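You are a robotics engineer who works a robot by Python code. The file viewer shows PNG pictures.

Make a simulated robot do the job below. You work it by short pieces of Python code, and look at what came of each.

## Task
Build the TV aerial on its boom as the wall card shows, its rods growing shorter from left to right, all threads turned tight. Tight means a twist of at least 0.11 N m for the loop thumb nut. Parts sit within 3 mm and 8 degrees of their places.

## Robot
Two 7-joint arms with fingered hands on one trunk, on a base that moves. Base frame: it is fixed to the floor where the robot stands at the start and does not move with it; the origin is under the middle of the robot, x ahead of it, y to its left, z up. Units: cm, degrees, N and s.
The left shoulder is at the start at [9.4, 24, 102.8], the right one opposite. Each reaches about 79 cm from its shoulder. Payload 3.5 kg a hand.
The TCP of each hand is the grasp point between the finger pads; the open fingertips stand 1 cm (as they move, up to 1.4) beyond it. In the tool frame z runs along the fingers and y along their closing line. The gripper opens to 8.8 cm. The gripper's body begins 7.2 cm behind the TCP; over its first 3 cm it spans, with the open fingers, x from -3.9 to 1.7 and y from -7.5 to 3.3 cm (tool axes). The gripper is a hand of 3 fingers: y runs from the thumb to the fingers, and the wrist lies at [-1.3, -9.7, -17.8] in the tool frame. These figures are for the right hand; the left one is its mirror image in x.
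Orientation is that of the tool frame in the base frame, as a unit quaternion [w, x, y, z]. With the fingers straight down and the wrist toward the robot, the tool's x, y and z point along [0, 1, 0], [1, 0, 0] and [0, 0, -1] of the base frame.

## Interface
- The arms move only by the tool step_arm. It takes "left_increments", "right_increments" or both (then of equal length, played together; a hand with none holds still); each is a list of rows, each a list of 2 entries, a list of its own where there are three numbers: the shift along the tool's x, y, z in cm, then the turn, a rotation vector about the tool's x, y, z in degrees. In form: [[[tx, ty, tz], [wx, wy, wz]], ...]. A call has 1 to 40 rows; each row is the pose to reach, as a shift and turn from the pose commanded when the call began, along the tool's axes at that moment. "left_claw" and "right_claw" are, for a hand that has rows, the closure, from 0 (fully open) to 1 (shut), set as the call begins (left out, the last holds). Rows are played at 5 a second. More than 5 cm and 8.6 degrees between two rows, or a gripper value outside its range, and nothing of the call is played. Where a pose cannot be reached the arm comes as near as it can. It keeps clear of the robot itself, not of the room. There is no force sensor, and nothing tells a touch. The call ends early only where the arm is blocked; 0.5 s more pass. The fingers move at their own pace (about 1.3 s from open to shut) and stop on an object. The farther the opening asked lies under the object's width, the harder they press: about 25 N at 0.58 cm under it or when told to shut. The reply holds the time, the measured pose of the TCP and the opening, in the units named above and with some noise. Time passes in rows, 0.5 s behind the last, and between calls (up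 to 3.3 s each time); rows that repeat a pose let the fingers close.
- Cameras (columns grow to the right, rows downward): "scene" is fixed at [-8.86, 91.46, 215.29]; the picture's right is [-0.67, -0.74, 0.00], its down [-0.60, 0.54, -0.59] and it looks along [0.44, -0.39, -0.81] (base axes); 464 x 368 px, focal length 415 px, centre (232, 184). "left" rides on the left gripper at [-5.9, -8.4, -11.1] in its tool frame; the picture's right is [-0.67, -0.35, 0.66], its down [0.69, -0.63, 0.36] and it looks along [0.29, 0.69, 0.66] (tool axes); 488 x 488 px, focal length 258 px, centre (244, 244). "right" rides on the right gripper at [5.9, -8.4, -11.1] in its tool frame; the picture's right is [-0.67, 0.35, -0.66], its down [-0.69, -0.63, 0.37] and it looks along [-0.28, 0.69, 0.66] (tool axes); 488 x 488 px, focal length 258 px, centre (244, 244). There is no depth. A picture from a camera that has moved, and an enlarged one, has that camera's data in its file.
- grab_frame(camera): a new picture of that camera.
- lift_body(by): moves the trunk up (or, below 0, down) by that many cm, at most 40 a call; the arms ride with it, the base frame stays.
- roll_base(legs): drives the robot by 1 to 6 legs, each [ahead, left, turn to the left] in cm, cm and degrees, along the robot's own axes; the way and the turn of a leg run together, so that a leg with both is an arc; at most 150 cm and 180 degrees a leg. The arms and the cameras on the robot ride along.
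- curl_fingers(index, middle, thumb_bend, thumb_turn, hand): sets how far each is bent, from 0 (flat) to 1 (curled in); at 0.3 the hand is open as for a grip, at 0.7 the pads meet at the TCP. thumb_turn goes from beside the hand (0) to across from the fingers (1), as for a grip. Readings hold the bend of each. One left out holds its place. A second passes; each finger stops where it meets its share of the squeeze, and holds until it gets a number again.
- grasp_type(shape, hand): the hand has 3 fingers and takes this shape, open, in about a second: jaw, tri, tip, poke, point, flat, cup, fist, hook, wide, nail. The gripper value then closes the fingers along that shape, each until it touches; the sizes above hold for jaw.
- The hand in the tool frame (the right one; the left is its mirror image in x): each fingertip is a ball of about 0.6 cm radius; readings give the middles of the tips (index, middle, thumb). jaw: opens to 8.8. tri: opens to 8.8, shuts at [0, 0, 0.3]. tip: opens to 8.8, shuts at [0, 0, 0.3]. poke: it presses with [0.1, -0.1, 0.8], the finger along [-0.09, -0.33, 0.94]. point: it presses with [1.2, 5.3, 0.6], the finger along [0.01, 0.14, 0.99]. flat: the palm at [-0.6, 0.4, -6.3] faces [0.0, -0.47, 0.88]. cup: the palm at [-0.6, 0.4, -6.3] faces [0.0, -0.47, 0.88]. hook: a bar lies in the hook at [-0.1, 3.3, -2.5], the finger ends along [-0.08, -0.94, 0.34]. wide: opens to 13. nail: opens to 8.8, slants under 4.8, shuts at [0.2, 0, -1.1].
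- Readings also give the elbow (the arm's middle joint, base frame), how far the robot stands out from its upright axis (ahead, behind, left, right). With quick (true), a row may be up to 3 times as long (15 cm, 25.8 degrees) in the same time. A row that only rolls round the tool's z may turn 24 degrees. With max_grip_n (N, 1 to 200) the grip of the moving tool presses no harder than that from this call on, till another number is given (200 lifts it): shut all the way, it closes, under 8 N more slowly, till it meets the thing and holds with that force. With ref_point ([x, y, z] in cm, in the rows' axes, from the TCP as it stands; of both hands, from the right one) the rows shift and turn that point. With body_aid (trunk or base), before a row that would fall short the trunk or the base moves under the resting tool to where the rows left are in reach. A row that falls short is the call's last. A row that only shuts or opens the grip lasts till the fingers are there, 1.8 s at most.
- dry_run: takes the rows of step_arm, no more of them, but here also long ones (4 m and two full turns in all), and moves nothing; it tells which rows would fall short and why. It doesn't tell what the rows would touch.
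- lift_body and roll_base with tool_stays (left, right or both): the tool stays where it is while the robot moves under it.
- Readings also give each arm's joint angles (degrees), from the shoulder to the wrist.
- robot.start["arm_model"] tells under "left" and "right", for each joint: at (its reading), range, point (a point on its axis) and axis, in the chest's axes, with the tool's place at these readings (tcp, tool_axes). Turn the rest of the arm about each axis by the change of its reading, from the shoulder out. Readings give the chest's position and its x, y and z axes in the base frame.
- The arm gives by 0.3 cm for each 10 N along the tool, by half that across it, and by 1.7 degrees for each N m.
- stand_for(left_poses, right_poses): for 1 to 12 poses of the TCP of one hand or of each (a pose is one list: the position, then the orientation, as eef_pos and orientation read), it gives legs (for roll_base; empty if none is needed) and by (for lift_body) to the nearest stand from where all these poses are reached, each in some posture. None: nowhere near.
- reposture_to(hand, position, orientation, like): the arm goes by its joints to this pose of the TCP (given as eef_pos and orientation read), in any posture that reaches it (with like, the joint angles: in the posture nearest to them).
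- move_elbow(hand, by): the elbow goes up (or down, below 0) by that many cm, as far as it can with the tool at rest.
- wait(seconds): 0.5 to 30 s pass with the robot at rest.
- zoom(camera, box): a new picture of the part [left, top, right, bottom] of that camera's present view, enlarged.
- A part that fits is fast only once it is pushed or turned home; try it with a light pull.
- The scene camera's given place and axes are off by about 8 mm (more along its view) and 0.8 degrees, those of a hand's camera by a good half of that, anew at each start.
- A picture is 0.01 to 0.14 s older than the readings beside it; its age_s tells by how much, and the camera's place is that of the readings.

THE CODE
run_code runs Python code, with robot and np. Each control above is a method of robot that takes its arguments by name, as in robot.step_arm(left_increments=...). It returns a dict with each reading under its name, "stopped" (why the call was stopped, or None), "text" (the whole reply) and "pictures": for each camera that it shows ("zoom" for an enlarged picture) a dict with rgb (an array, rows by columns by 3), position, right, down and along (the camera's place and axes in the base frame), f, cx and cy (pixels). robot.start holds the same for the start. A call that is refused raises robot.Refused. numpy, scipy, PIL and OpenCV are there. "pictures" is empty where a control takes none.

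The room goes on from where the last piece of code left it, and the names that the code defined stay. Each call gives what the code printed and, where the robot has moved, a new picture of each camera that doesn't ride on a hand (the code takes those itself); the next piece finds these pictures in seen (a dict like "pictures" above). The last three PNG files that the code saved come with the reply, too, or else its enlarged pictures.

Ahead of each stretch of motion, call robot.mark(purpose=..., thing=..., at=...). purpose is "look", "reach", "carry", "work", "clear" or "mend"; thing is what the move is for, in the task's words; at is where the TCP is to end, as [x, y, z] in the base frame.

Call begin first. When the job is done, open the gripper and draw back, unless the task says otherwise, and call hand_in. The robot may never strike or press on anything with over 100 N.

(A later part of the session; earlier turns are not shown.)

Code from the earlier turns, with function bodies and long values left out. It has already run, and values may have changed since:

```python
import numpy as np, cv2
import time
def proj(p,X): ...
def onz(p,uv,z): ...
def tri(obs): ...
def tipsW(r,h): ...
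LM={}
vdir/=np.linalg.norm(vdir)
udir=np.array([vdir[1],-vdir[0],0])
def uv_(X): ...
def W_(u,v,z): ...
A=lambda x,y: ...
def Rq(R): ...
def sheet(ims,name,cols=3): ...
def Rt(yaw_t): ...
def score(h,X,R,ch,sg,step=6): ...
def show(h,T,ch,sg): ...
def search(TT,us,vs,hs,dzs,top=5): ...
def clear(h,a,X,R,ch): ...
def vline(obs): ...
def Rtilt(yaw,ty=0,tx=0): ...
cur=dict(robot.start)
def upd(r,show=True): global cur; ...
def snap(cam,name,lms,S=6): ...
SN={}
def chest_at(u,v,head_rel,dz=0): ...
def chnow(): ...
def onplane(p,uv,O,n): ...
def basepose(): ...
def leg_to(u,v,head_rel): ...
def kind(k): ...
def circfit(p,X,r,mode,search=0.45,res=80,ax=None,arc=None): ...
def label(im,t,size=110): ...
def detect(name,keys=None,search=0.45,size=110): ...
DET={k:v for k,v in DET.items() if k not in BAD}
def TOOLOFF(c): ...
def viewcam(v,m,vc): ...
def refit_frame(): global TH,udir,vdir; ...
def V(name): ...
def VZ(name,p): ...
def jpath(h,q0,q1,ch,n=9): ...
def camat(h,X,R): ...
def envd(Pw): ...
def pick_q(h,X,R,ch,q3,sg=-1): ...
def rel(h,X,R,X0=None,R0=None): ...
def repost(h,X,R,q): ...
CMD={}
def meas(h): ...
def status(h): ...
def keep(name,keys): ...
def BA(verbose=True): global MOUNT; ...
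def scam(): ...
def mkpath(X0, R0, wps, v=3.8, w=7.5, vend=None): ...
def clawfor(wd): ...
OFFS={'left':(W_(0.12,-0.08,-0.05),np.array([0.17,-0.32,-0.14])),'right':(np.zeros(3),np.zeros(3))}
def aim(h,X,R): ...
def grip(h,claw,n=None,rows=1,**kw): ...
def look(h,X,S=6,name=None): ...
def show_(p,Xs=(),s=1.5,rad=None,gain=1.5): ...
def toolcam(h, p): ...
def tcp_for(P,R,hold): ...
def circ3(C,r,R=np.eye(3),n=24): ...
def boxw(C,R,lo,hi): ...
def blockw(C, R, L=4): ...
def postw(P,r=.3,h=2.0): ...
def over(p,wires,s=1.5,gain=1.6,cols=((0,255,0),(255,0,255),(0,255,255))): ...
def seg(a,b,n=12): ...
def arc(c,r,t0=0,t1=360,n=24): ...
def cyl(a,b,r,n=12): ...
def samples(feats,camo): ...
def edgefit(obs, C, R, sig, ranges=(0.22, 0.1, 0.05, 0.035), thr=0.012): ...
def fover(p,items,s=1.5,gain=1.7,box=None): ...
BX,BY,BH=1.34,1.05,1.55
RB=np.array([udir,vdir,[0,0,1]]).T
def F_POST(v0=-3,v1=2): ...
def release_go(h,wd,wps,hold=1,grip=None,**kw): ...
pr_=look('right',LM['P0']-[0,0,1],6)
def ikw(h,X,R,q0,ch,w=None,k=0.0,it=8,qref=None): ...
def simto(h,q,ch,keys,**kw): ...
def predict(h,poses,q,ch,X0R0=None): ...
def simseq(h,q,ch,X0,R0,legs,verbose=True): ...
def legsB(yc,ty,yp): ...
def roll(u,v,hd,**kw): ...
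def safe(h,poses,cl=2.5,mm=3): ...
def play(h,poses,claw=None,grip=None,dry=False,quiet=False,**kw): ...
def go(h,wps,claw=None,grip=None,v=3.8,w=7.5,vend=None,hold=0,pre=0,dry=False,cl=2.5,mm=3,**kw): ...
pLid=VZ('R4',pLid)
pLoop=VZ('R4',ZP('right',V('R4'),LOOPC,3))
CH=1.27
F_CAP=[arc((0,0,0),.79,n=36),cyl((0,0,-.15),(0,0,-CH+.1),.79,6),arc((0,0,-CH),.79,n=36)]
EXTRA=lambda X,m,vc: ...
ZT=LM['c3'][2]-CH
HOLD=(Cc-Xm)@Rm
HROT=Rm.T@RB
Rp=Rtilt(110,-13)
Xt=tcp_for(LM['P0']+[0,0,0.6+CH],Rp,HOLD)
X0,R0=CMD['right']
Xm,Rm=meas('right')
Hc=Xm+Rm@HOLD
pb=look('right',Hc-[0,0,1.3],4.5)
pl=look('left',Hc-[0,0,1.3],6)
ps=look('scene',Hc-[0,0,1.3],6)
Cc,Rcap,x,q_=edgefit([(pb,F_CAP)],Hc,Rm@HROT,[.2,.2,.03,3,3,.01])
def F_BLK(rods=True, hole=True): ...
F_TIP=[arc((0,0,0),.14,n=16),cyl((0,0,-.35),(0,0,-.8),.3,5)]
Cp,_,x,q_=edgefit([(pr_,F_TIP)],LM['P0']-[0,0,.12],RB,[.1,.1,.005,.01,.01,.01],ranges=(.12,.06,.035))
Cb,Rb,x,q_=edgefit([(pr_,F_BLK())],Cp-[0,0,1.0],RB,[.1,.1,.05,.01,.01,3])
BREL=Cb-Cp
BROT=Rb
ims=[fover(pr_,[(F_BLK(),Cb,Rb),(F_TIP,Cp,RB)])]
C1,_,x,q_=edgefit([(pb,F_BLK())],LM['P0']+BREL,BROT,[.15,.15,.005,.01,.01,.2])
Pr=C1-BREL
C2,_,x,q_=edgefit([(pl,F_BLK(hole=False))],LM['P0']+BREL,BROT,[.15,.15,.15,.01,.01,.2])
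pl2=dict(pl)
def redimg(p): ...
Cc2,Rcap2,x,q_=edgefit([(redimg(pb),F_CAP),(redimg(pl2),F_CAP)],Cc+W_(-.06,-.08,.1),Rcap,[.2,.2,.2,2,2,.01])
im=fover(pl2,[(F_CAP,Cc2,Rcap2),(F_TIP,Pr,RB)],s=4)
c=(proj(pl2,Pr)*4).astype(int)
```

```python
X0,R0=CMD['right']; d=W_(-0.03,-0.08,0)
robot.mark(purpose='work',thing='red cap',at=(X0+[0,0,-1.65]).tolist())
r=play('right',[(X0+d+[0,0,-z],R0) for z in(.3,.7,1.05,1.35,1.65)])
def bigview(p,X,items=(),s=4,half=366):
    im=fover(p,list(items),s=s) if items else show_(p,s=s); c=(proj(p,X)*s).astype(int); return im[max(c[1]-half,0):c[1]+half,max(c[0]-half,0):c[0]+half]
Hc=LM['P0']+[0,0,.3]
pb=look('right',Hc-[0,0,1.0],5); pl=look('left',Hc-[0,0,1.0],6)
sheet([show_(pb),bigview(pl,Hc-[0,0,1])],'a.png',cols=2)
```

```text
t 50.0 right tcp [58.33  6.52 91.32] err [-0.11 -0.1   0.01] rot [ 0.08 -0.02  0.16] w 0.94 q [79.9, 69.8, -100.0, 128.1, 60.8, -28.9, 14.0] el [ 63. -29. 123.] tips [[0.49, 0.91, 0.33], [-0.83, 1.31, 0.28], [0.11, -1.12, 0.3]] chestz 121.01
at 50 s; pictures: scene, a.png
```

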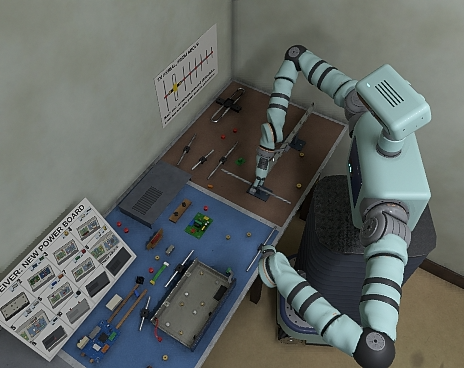

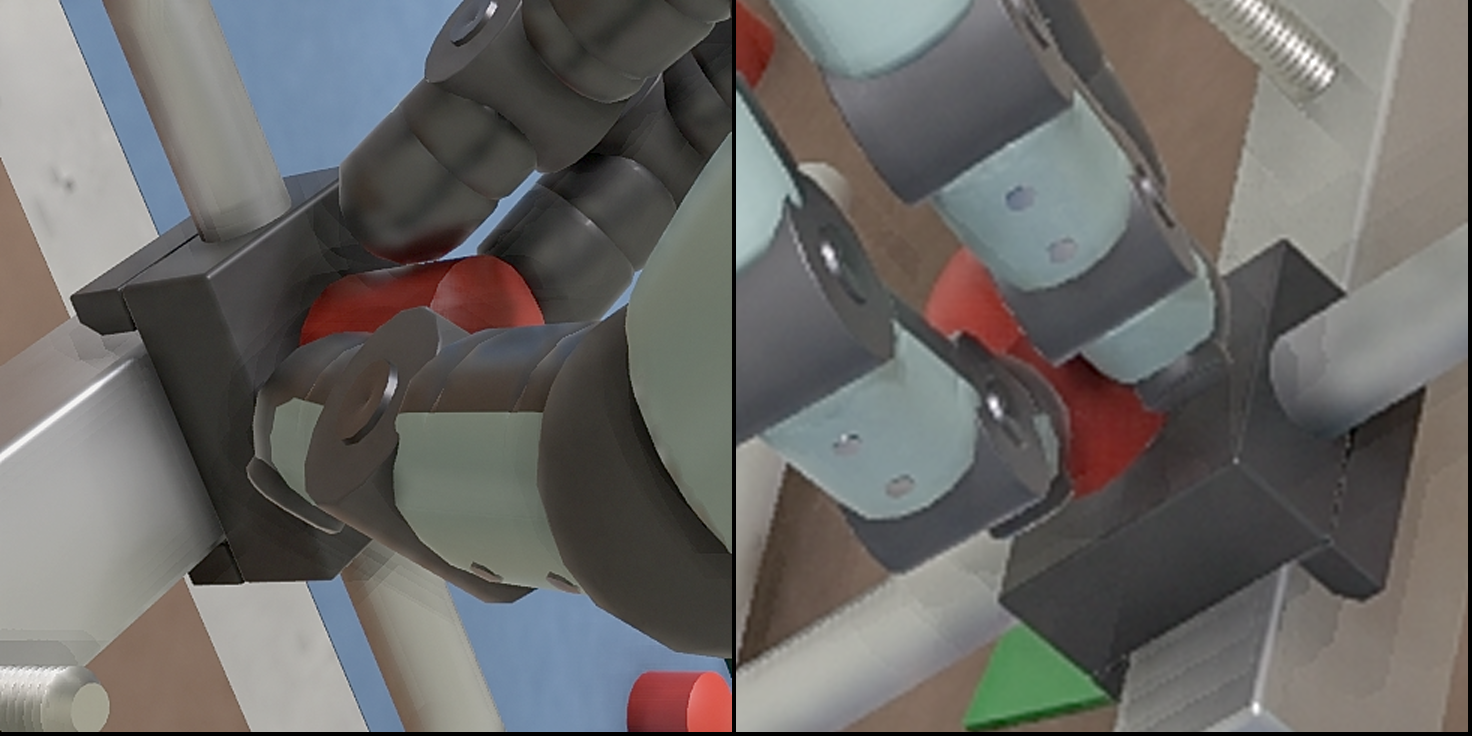

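```python
def capgap(pb,pl,guess=0.1):
    out=[];ims=[]
    for p,sg in((pb,[.15,.15,.005,.01,.01,.2]),(pl,[.15,.15,.15,.01,.01,.2])):
        C1,_,x,q1=edgefit([(p,F_BLK(hole=False))],LM['P0']+BREL,BROT,sg); P_=C1-BREL
        best=None
        for g in(0,.15,.3,.45):
            Cc,Rc_,x,q_=edgefit([(redimg(p),F_CAP)],np.r_[P_[:2],C1[2]+CH+g],RB,[.02,.02,.3,1,1,.01],ranges=(.1,.05,.035))
            if best is None or q_>best[0]: best=(q_,Cc,Rc_)
        q_,Cc,Rc_=best; out.append((round(q1,2),round(q_,2),uv_(Cc-P_)[:2],round(Cc[2]-CH-C1[2],3))); ims.append(bigview(p,P_-[0,0,.6],[(F_BLK(hole=False),C1,BROT),(F_CAP,Cc,Rc_)],s=1.5 if p is pb else 4))
    return out,ims
o,ims=capgap(pb,pl); print(o); sheet(ims,'a.png',cols=2)
```

```text
[(np.float64(0.58), np.float64(0.36), array([ 0., -0.]), np.float64(0.212)), (np.float64(0.68), np.float64(0.17), array([-0.01, -0.01]), np.float64(0.13))]
at 50 s; pictures: a.png
```

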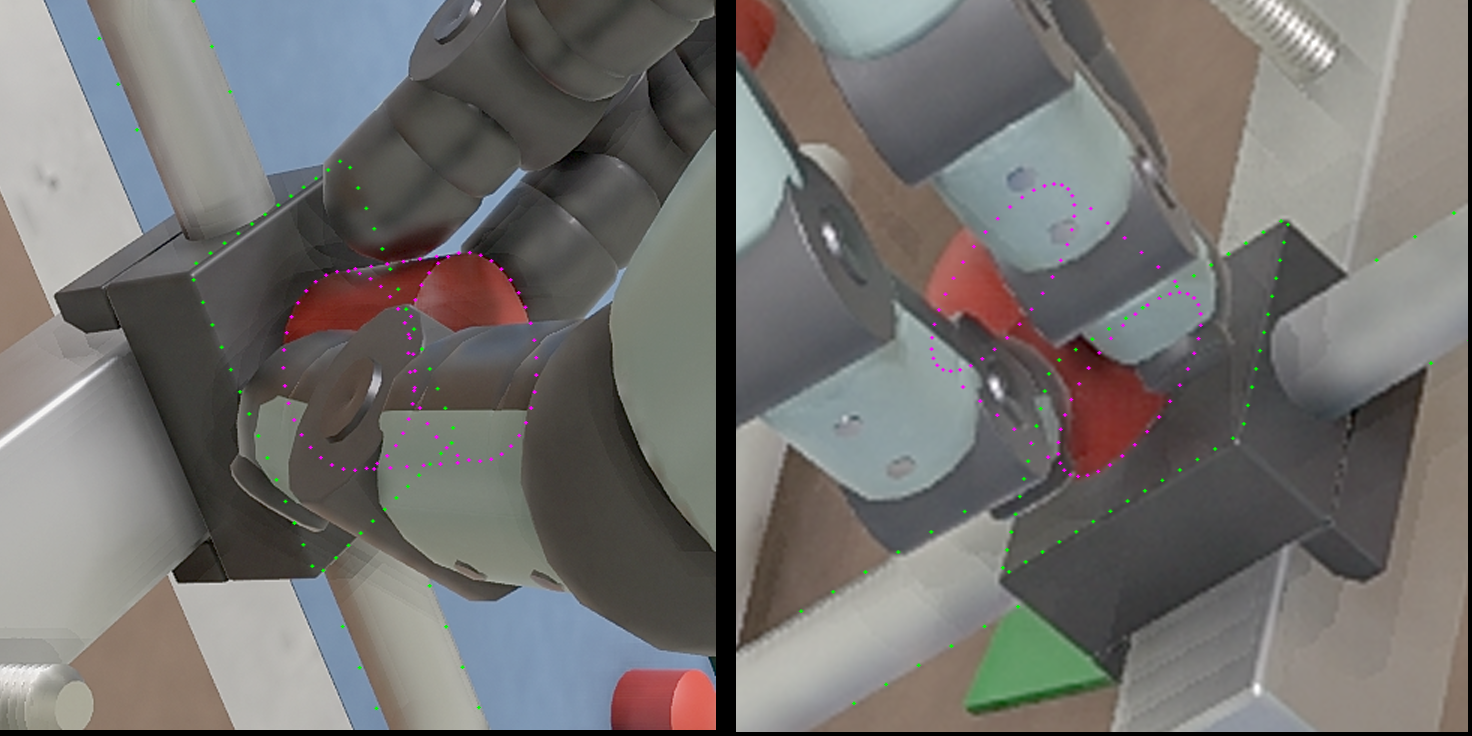

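```python
X0,R0=CMD['right']
r=play('right',[(X0+[0,0,-z],R0) for z in(.25,.5)])
pb=look('right',Hc-[0,0,1.0],5); pl=look('left',Hc-[0,0,1.0],6)
o,ims=capgap(pb,pl); print(o); sheet(ims,'a.png',cols=2)
```

```text
t 50.7 right tcp [58.33  6.52 90.91] err [-0.11 -0.1   0.1 ] rot [-0.07  0.05  0.17] w 0.91 q [79.1, 69.5, -99.8, 127.7, 60.0, -28.7, 14.1] el [ 63. -28. 123.] tips [[0.41, 0.77, 0.21], [-0.85, 1.19, 0.31], [0.11, -1.12, 0.3]] chestz 120.89
[(np.float64(0.47), np.float64(0.25), array([-0.02,  0.01]), np.float64(0.129)), (np.float64(0.28), np.float64(0.13), array([-0., -0.]), np.float64(0.447))]
at 51 s; pictures: scene, a.png
```

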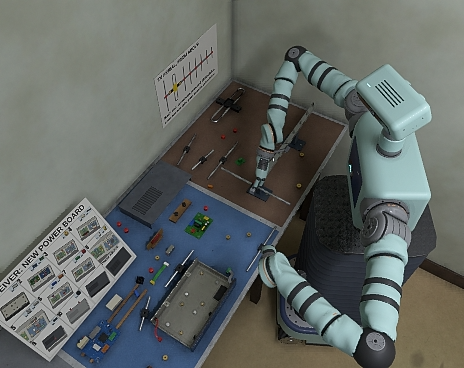

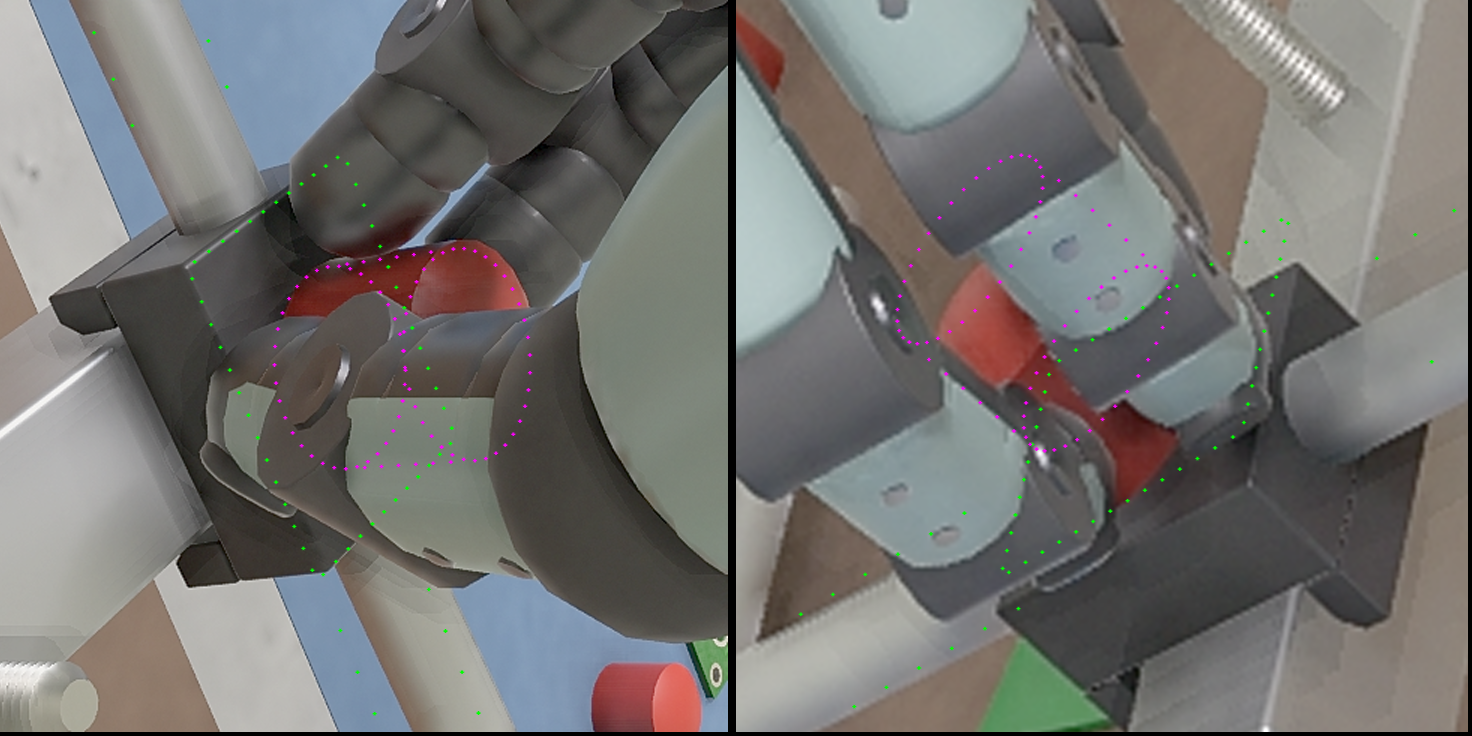

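```python
X0,R0=CMD['right']
r=play('right',[(X0+[0,0,.1],R0),(X0+[0,0,.45],R0),(X0+[0,0,.7],R0)],claw=clawfor(2.1))
pb=look('right',Hc-[0,0,1.0],5); pl=look('left',Hc-[0,0,1.0],6)
o,ims=capgap(pb,pl); print(o); sheet(ims,'a.png',cols=2)
```

```text
t 51.7 right tcp [58.35  6.45 91.5 ] err [-0.09 -0.17 -0.01] rot [0.18 0.02 0.14] w 1.76 q [80.1, 70.0, -100.0, 128.3, 61.1, -29.0, 13.9] el [ 63. -28. 123.] tips [[0.46, 1.56, 0.32], [-0.89, 1.7, 0.3], [-0.01, -1.61, 0.29]] chestz 120.87
[(np.float64(0.55), np.float64(0.38), array([-0.04,  0.01]), np.float64(0.122)), (np.float64(0.51), np.float64(0.14), array([-0.01, -0.01]), np.float64(0.164))]
at 52 s; pictures: scene, a.png
```

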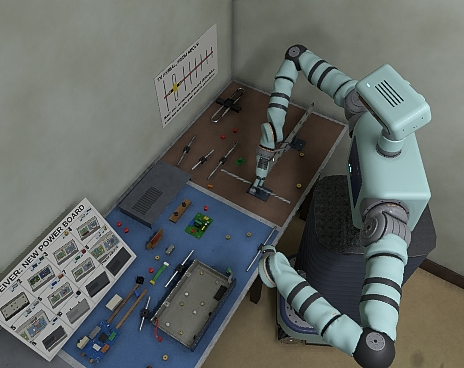

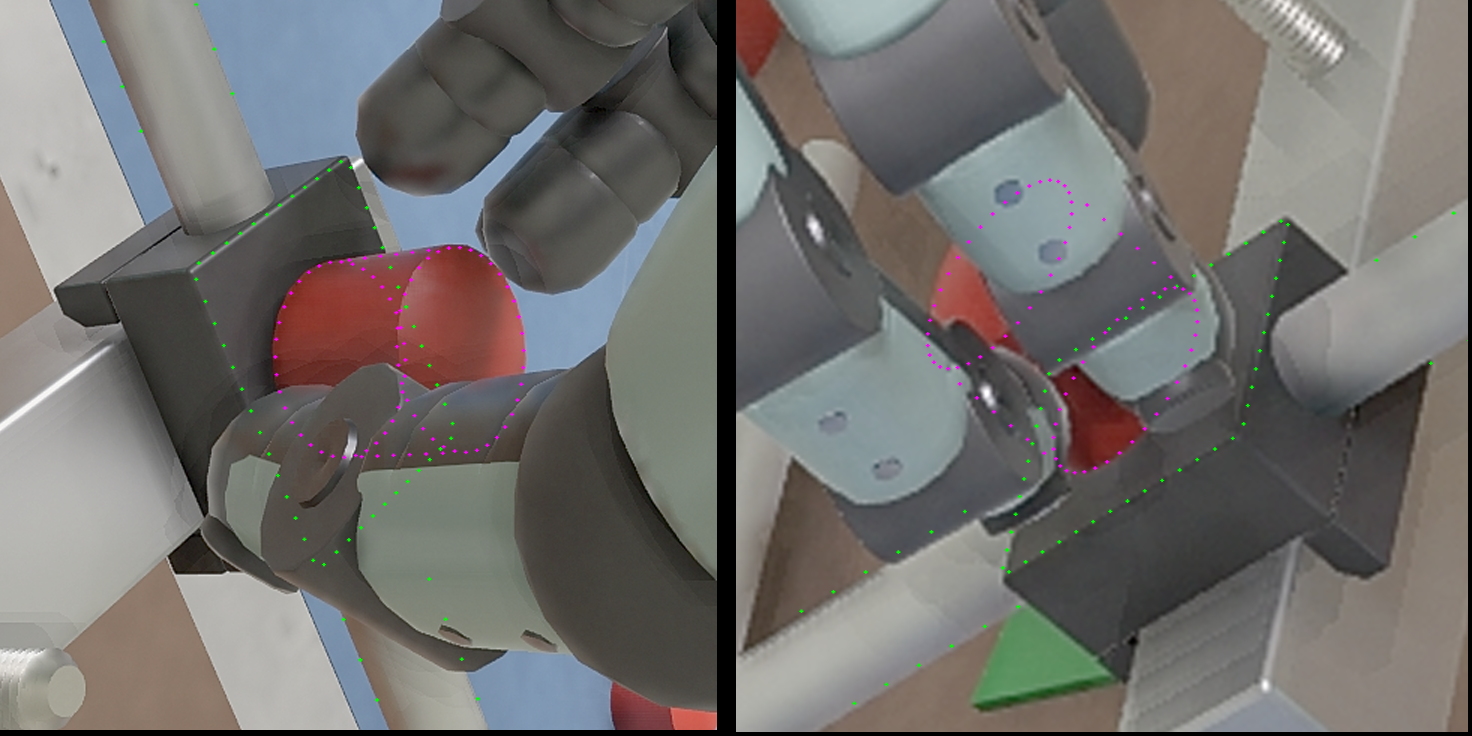

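```python
r=grip('right',1.0,25)
X0,R0=CMD['right']
r=play('right',[(X0+[0,0,-z],R0) for z in(.25,.5,.7)])
pb=look('right',Hc-[0,0,1.0],5); pl=look('left',Hc-[0,0,1.0],6)
o,ims=capgap(pb,pl); print(o); sheet(ims,'a.png',cols=2)
```

```text
t 53.0 right tcp [58.33  6.4  91.49] err [-0.1  -0.22 -0.02] rot [0.18 0.02 0.14] w 0.4 q [80.1, 70.1, -100.1, 128.3, 61.1, -29.1, 13.9] el [ 63. -29. 123.] tips [[0.53, -0.16, 0.11], [-0.97, 1.32, 0.32], [0.29, -0.44, 0.21]] chestz 120.87
t 53.9 right tcp [58.25  6.4  91.06] err [-0.19 -0.21  0.25] rot [ 0.08 -0.02  0.16] w 0.24 q [79.2, 69.7, -99.8, 127.9, 60.2, -28.9, 14.1] el [ 63. -28. 123.] tips [[0.42, -0.16, -0.06], [-1.01, 1.24, 0.35], [0.11, -0.38, 0.08]] chestz 120.96
[(np.float64(0.66), np.float64(0.14), array([-0.01,  0.01]), np.float64(0.164)), (np.float64(0.71), np.float64(0.24), array([0.01, 0.01]), np.float64(0.133))]
at 54 s; pictures: scene, a.png
```

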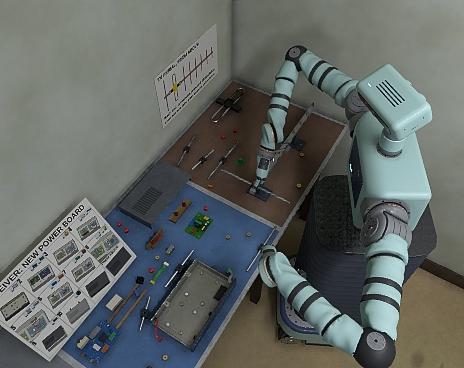

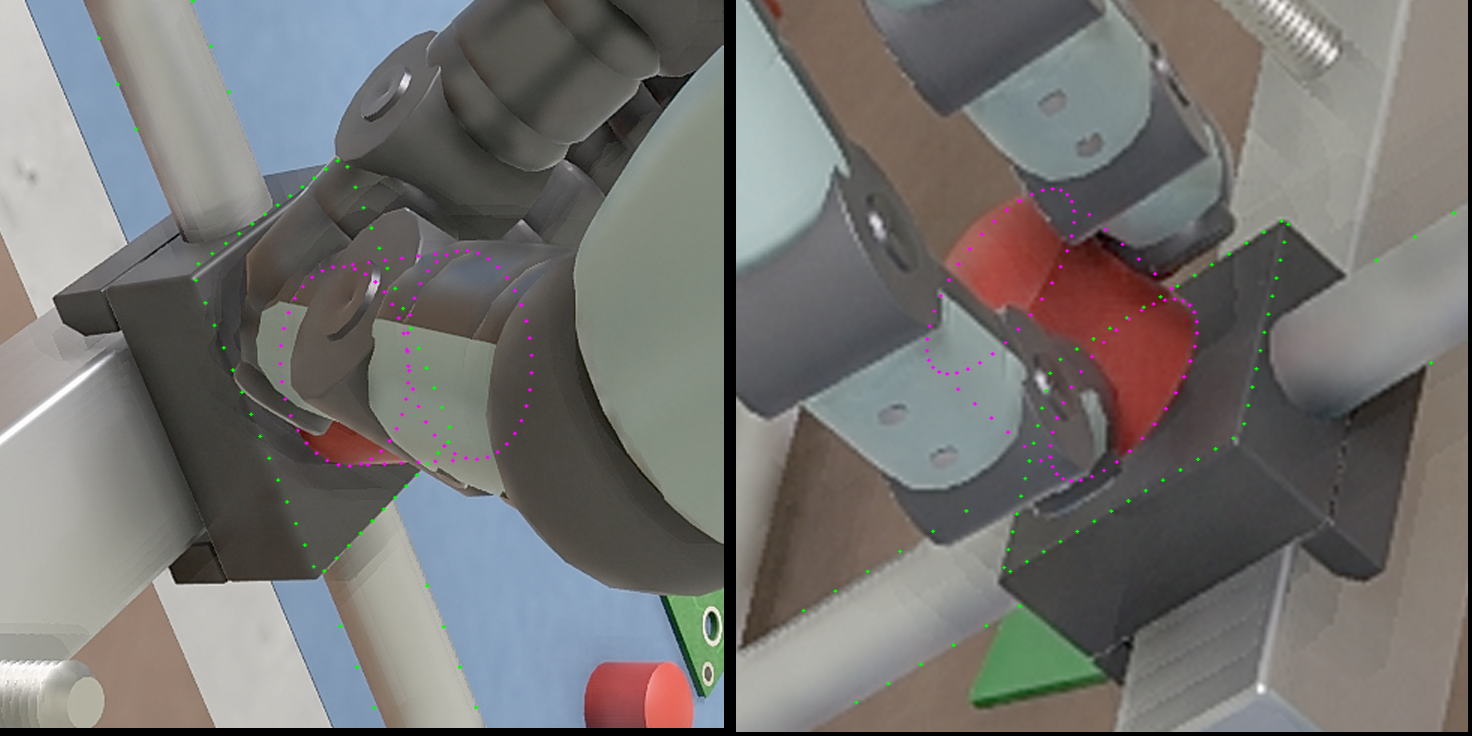

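```python
tp=tipsW(cur,'right'); print([uv_(t) for t in tp],uv_(LM['P0']))
pb=look('right',Hc-[0,0,0.3],4); pl=look('left',Hc+[0,0,.5],6); ps=look('scene',Hc,6)
a=show_(pb,tp,rad=.55); b=show_(pl,tp,s=3,rad=.55)[366:1098,366:1098]; c=show_(ps,tp,s=4,rad=.55)[400:1100,560:1290]
sheet([a,b,c],'a.png',cols=3)
```

```text
[array([57.91,  6.11, 91.02]), array([58.83,  7.93, 90.95]), array([58.3 ,  6.02, 90.96])] [58.91  6.68 91.23]
at 54 s; pictures: none, as the robot has not moved
```

```python
print(a.shape,b.shape,c.shape)
sheet([a,b,c],'d.png',cols=3)
```

```text
(732, 732, 3) (732, 732, 3) (700, 730, 3)
at 54 s; pictures: none, as the robot has not moved
```

```python
import os
print(os.getcwd(),[(f,os.path.getsize(f),round(time.time()-os.path.getmtime(f))) for f in('a.png','b.png','d.png') if os.path.exists(f)],len(os.listdir('.')))
```

```text
/workdir/runs/start0 [('a.png', 1406094, 21), ('b.png', 916426, 456), ('d.png', 1406094, 12)] 17
at 54 s; pictures: none, as the robot has not moved
```

View /workdir/runs/start0/d.png

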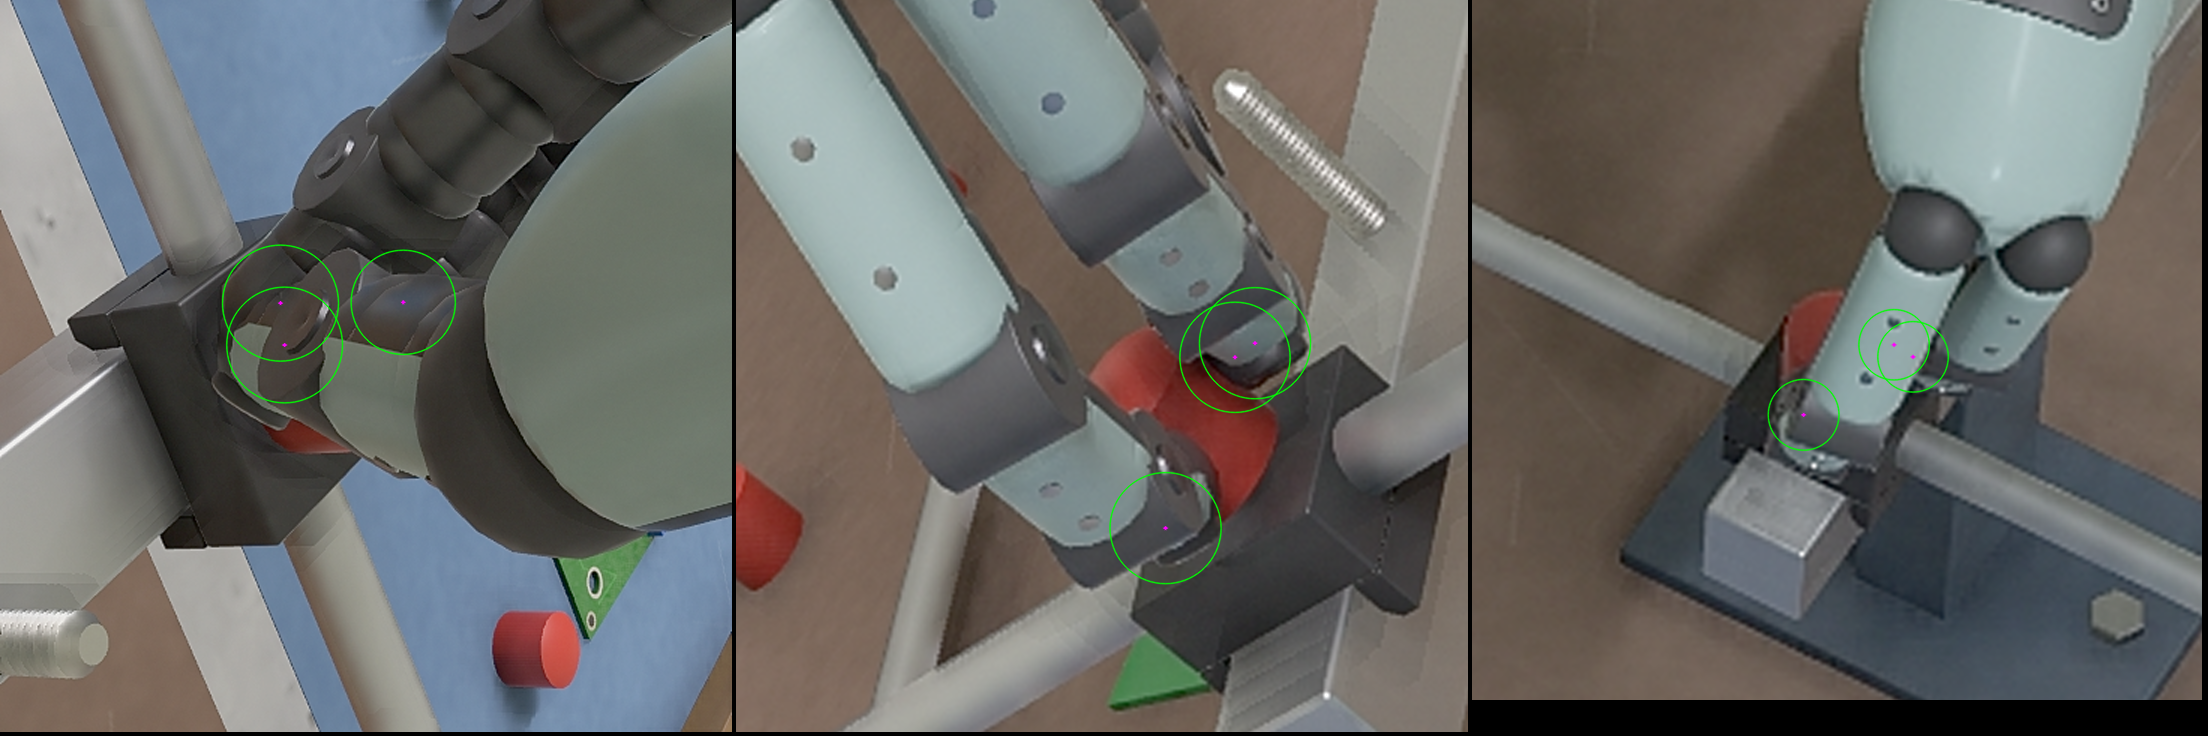

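```python
X0,R0=CMD['right']; Rv=Rt(110); Ptop=Pr.copy(); Ptop[2]=LM['P0'][2]+BREL[2]+CH+0.15; print(uv_(Ptop))
Xp=Ptop-Rv@np.array([-0.13,0.17,0.3+0.55]); Xp,Rv=aim('right',Xp,Rv)
r=go('right',[(X0+[0,0,1.6],R0,0.5),(Xp+[0,0,.7],Rv)],claw=clawfor(2.2),pre=1,v=1.2)
r=grip('right',1.0,10)
r=play('right',[(Xp+[0,0,z],Rv) for z in(.3,0,-.3,-.55,-.75)])
pb=look('right',Hc-[0,0,.3],5); pl=look('left',Hc-[0,0,.6],6)
o,ims=capgap(pb,pl); print(o); sheet([show_(pb),ims[1]],'a.png',cols=2)
```

```text
[58.96  6.54 91.68]
t 56.3 right tcp [58.77  6.33 93.11] err [-0.11 -0.18 -0.08] rot [-0.08 -0.34  0.05] w 2.21 q [92.4, 68.7, -109.6, 120.7, 110.3, -24.2, -23.1] el [ 63. -26. 127.] tips [[0.49, 1.69, 0.35], [-1.04, 1.76, 0.42], [-0.01, -1.79, 0.27]] chestz 120.95
t 57.6 right tcp [58.76  6.35 93.1 ] err [-0.12 -0.15 -0.09] rot [-0.08 -0.34  0.05] w 0.02 q [92.3, 68.7, -109.5, 120.7, 110.1, -24.2, -23.0] el [ 63. -26. 127.] tips [[0.45, 0.35, 0.3], [-0.84, 0.19, 0.24], [0.06, -0.39, 0.21]] chestz 120.95
t 59.1 right tcp [58.61  6.52 92.32] err [-0.27  0.02  0.58] rot [-0.23 -0.27 -0.06] w 0.02 q [92.4, 67.3, -111.1, 119.8, 109.6, -22.2, -24.0] el [ 64. -26. 127.] tips [[0.49, 0.33, 0.3], [-0.91, -0.11, 0.24], [-0.04, -0.29, 0.22]] chestz 120.82
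[(np.float64(0.79), np.float64(0.54), array([-0.04,  0.01]), np.float64(-0.002)), (np.float64(0.45), np.float64(0.15), array([-0.02, -0.02]), np.float64(0.059))]
at 59 s; pictures: scene, a.png
```

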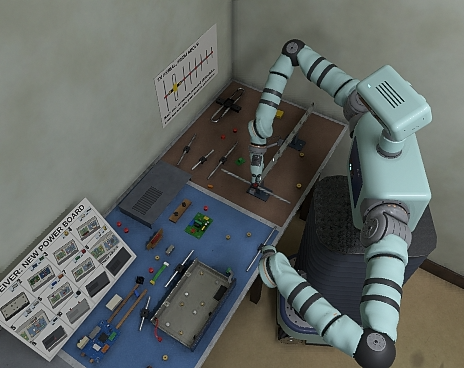

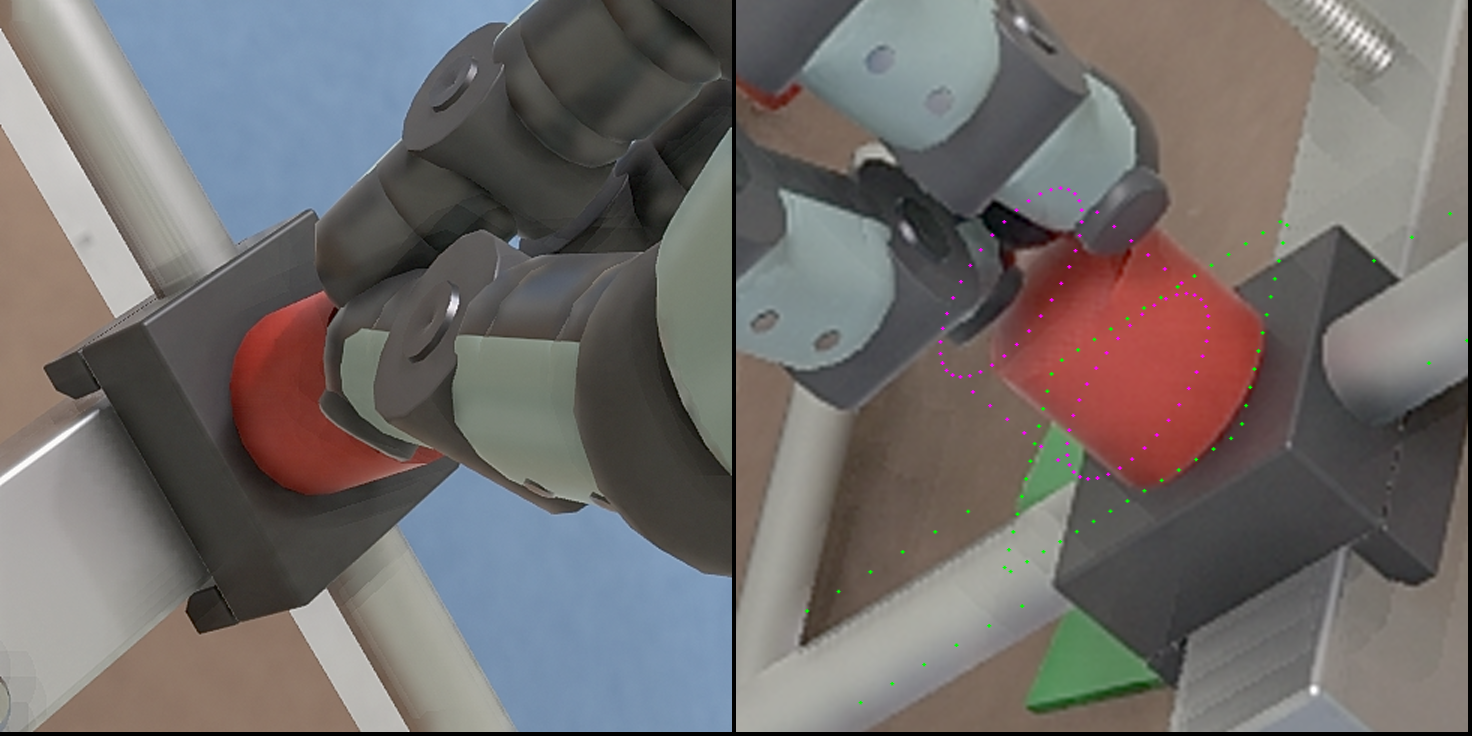

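```python
Xg=Xp+[0,0,-0.15-0.95]+Rv@np.array([0.1,0.17,0])
r=play('right',[(Xp+[0,0,-.2],Rv),(Xp+[0,0,.3],Rv)],quiet=True)
r=play('right',[(Xp+[0,0,.3],Rv),(Xp+[0,0,.1],Rv),(Xg+[0,0,.5],Rv),(Xg,Rv)],claw=clawfor(2.5),grip=25)
pb=look('right',Hc-[0,0,.8],5); pl=look('left',Hc-[0,0,.8],6); o,ims0=capgap(pb,pl); print(o)
r=grip('right',clawfor(0.9),3,rows=2)
r=play('right',[(Xg+[0,0,z],Rv) for z in(.2,.45)])
pb=look('right',Hc-[0,0,.8],5); pl=look('left',Hc-[0,0,.8],6); o,ims=capgap(pb,pl); print(o); sheet(ims0+ims,'a.png',cols=2)
```

```text
t 62.1 right tcp [58.7   6.46 91.43] err [-0.03 -0.16  0.04] rot [-0.04 -0.09 -0.06] w 2.42 q [91.5, 66.5, -111.4, 119.3, 107.8, -21.4, -23.1] el [ 64. -26. 126.] tips [[0.47, 1.92, 0.3], [-0.92, 1.82, 0.3], [-0.04, -1.87, 0.3]] chestz 120.87
[(np.float64(0.68), np.float64(0.69), array([-0.06,  0.01]), np.float64(0.013)), (np.float64(0.64), np.float64(0.26), array([-0.02, -0.02]), np.float64(0.028))]
t 63.0 right tcp [58.67  6.45 91.45] err [-0.05 -0.18  0.06] rot [-0.04 -0.09 -0.06] w 1.3 q [91.5, 66.5, -111.5, 119.3, 107.8, -21.4, -23.0] el [ 64. -26. 127.] tips [[0.55, 1.09, 0.25], [-0.86, 1.36, 0.36], [0.0, -1.21, 0.21]] chestz 120.88
t 64.0 right tcp [58.69  6.5  91.94] err [-0.04 -0.13  0.1 ] rot [-0.04 -0.09 -0.06] w 1.25 q [92.0, 67.1, -111.1, 119.8, 108.5, -22.1, -23.0] el [ 64. -26. 127.] tips [[0.46, 1.07, 0.25], [-0.89, 1.18, 0.3], [0.06, -0.98, 0.17]] chestz 120.88
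[(np.float64(0.71), np.float64(0.4), array([-0.04,  0.01]), np.float64(-0.017)), (np.float64(0.84), np.float64(0.32), array([-0.02, -0.01]), np.float64(0.006))]
at 64 s; pictures: scene, a.png
```

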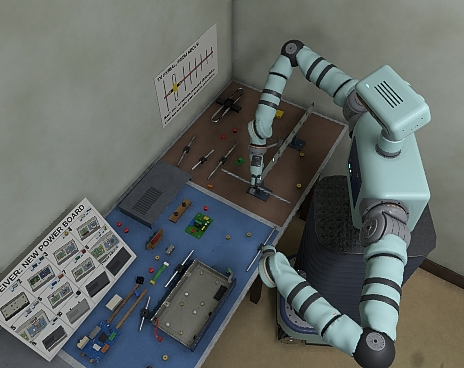

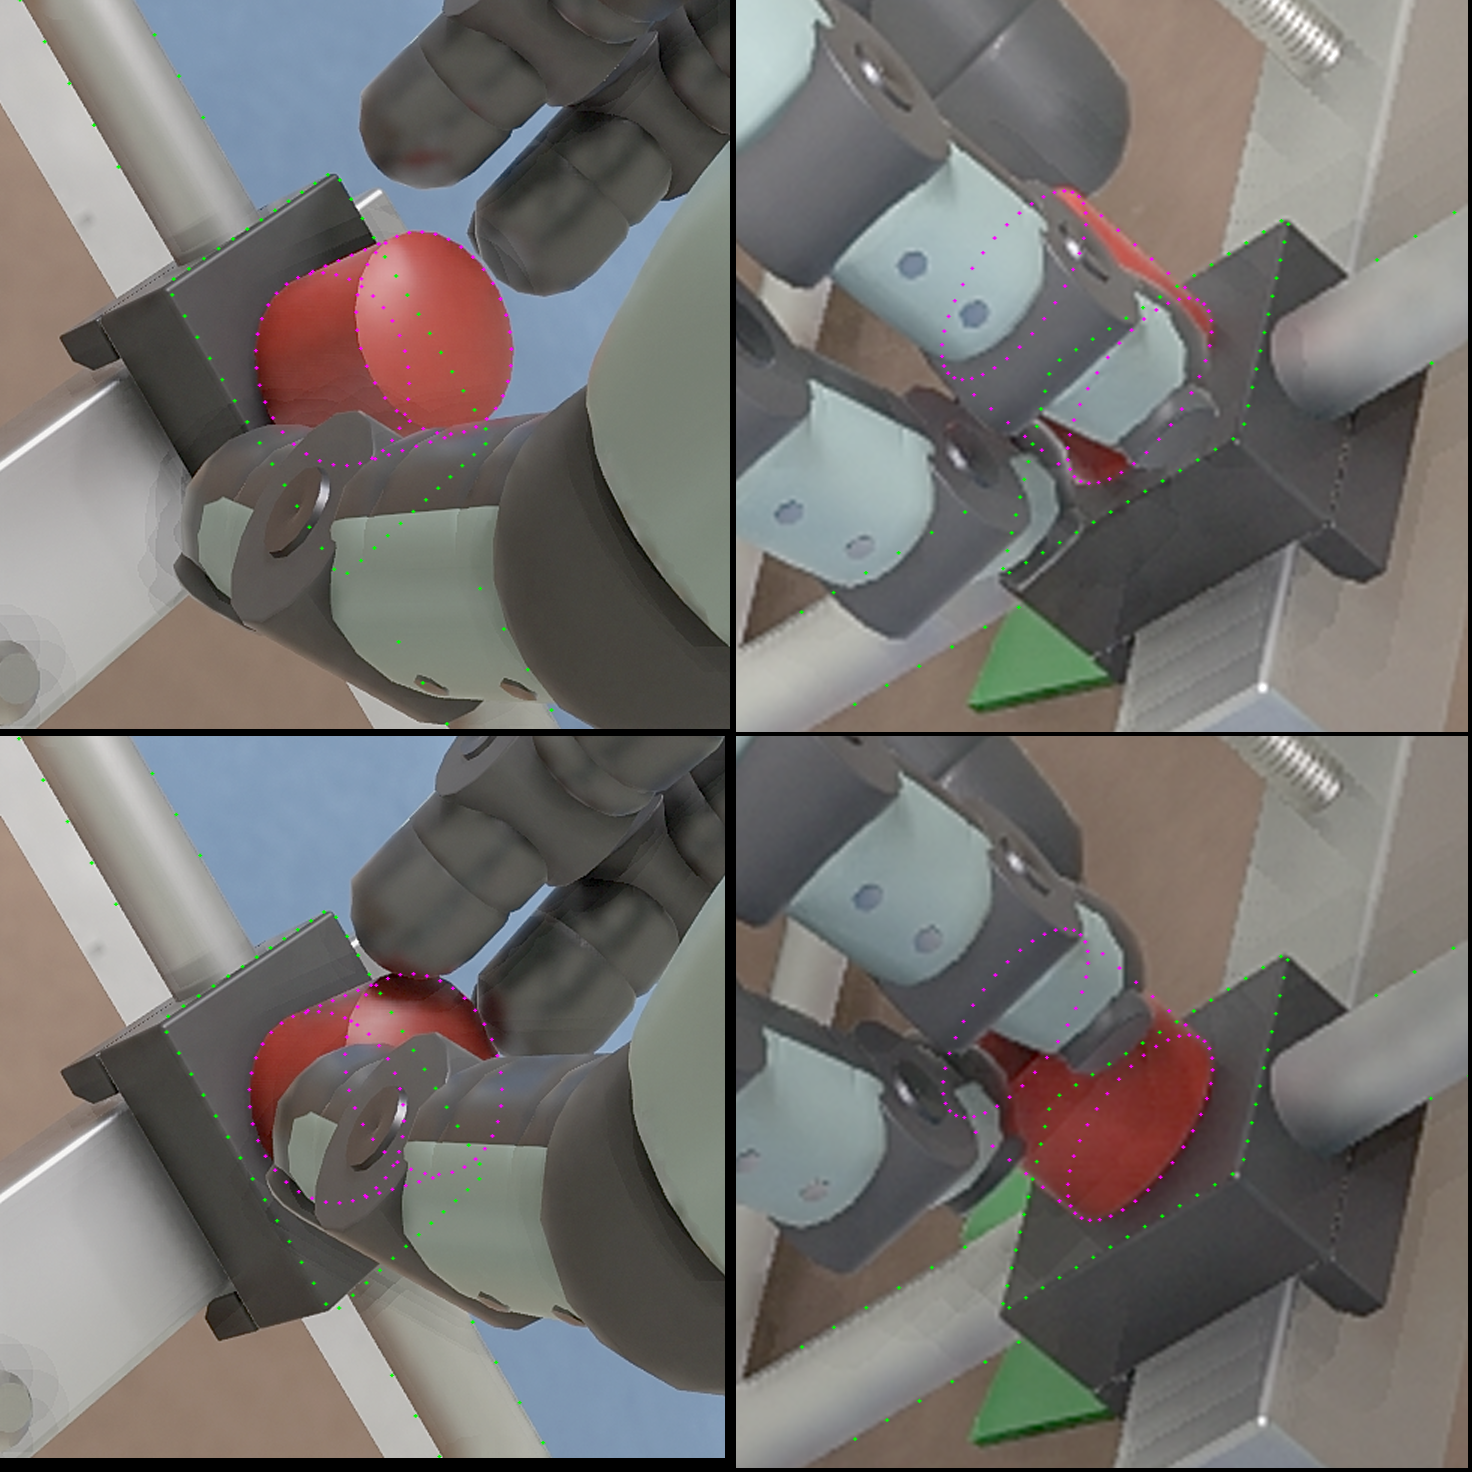

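```python
def repic(name,p): # re-pose a stored zoom with the present calibration of its view
    c=V(name); q=dict(p); q.update({k:c[k] for k in('position','right','down','along')}); return q
pLoop=repic('R4',pLoop); pLid=repic('R4',pLid)
LOOPC=(LM['lh1']+LM['lh2'])/2; ax=LM['lh1']-LM['lh2']; print('holes',np.linalg.norm(ax),'studs',np.linalg.norm(LM['S1']-LM['S2'])); LYAW=np.degrees(np.arctan2(ax@vdir,ax@udir)); print(LYAW,uv_(LOOPC))
RLp=np.array([Rt(LYAW)[:,1],Rt(LYAW)[:,0],[0,0,1]]).T
rim=np.array([(276,20),(539,279),(478,376),(179,117)])/1.5
for h in(1.0,1.15,1.3): print(h,[((onz(pLoop,a,LOOPC[2]+h)-LOOPC)@RLp).round(2).tolist() for a in rim])
print('bar',[((onz(pLoop,a,LOOPC[2])-LOOPC)@RLp).round(2).tolist() for a in np.array([(414,15),(538,146),(270,541),(76,407),(448,416),(152,168)])/1.5])
print('rib',[((onz(pLoop,a,ZT)-LOOPC)@RLp).round(2).tolist() for a in np.array([(45,462),(72,475),(218,570),(239,587)])/1.5])
S_=V('S')
lid=[(A(707,233),(443,181)),(A(762,250),(350,572)),(A(745,281),(0,620)),(A(688,264),(140,158))]
for a,b in lid:
    X,e=tri([(S_,a),(pLid,np.array(b)/1.5)]); print('lid',uv_(X),np.round(e,2))
print('loop ends',[((onz(S_,A(*a),LOOPC[2]-.5)-LOOPC)@RLp).round(2) for a in[(522,109),(334,314)]])
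```

```text
holes 10.386160574691989 studs 10.376562417347042
-1.1499189756979264 [ 95.63 -33.55  81.82]
1.0 [[1.97, 2.39, 1.0], [1.94, -2.37, 1.0], [-1.29, -2.35, 1.0], [-1.38, 2.4, 1.0]]
1.15 [[1.78, 2.37, 1.15], [1.75, -2.36, 1.15], [-1.45, -2.33, 1.15], [-1.54, 2.38, 1.15]]
1.3 [[1.59, 2.34, 1.3], [1.56, -2.34, 1.3], [-1.61, -2.32, 1.3], [-1.71, 2.35, 1.3]]
bar [[6.34, 1.32, 0.0], [6.36, -1.3, 0.0], [-6.34, -1.28, 0.0], [-6.37, 1.32, 0.0], [-1.56, -2.37, 0.0], [-1.6, 2.39, 0.0]]
rib [[-6.39, 1.34, -1.54], [-6.31, 1.03, -1.54], [-6.28, -1.0, -1.54], [-6.33, -1.34, -1.54]]
lid [ 75.81 -42.09  81.49] [0.08 0.08]
lid [ 71.16 -42.48  81.72] [0.01 0.01]
lid [ 70.8  -39.09  81.45] [0.04 0.04]
lid [ 75.5  -38.55  81.28] [0.03 0.03]
loop ends [array([  0.04, -13.68,  -0.5 ]), array([-0.21, 13.79, -0.5 ])]
at 64 s; pictures: none, as the robot has not moved
```

```python
X0,R0=CMD['right']; Rl=Rt(LYAW); Xg=LOOPC+Rl[:,0]*0.15+[0,0,1.13]
robot.mark(purpose='reach',thing='loop',at=Xg.tolist())
OFFS['right']=(W_(-0.03,-0.15,0),np.array([0,0,0.1]))
r=go('right',[(X0+[0,0,5],R0,3),(W_(80,-6,99),Rt(55),10),aim('right',Xg+W_(-1.5,0,9),Rl)+(3,),aim('right',Xg+[0,0,4.5],Rl)],claw=clawfor(4.7),grip=20)
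snap('right','R5',['lh1','lh2','c3']); SN['R5'].pop('c3',None); ims=detect('R5',size=160); print({k[1]:(uv_(v[1]),v[3]) for k,v in DET.items() if k[0]=='R5'})
LX,LY,LH=1.63,2.35,1.27
def F_LOOP(near=True):
    f=[seg((-LX,-LY,LH),(-LX,LY,LH),14),seg((LX,-LY,LH),(LX,LY,LH),14),seg((-LX,LY,LH),(LX,LY,LH),10),seg((-LX,-LY,LH),(LX,-LY,LH),10)]
    for s in(1,-1): f+=[arc((s*5.19,0,0),.3,n=14),seg((s*6.35,-1.31,0),(s*6.35,1.31,0),8),seg((s*6.35,1.31,0),(s*2.5,1.31,0),8),seg((s*6.35,-1.31,0),(s*2.5,-1.31,0),8)]
    return f
p=look('right',LOOPC,1.8)
Cl,Rl_,x,q_=edgefit([(p,F_LOOP())],LOOPC,RLp,[.2,.2,.01,.1,.1,1]); print(x,q_)
sheet([fover(p,[(F_LOOP(),Cl,Rl_)],gain=2)]+ims,'a.png',cols=2)
```

```text
t 69.0 right tcp [ 95.61 -33.18  87.61] err [-0.05  0.08  0.16] rot [ 0.16  0.02 -0.02] w 4.64 q [66.5, 75.9, -106.0, 48.1, 128.3, -23.0, 13.5] el [ 61. -33. 120.] tips [[0.49, 2.85, 0.36], [-0.88, 2.87, 0.37], [-0.03, -2.97, 0.18]] chestz 120.68
{'lh1': (array([-0.01,  0.1 ,  0.  ]), np.float64(1.0)), 'lh2': (array([0.05, 0.09, 0.  ]), np.float64(1.0))}
[ 0.01  0.1  -0.   -0.02  0.1  -0.03] 0.5
at 69 s; pictures: scene, a.png
```

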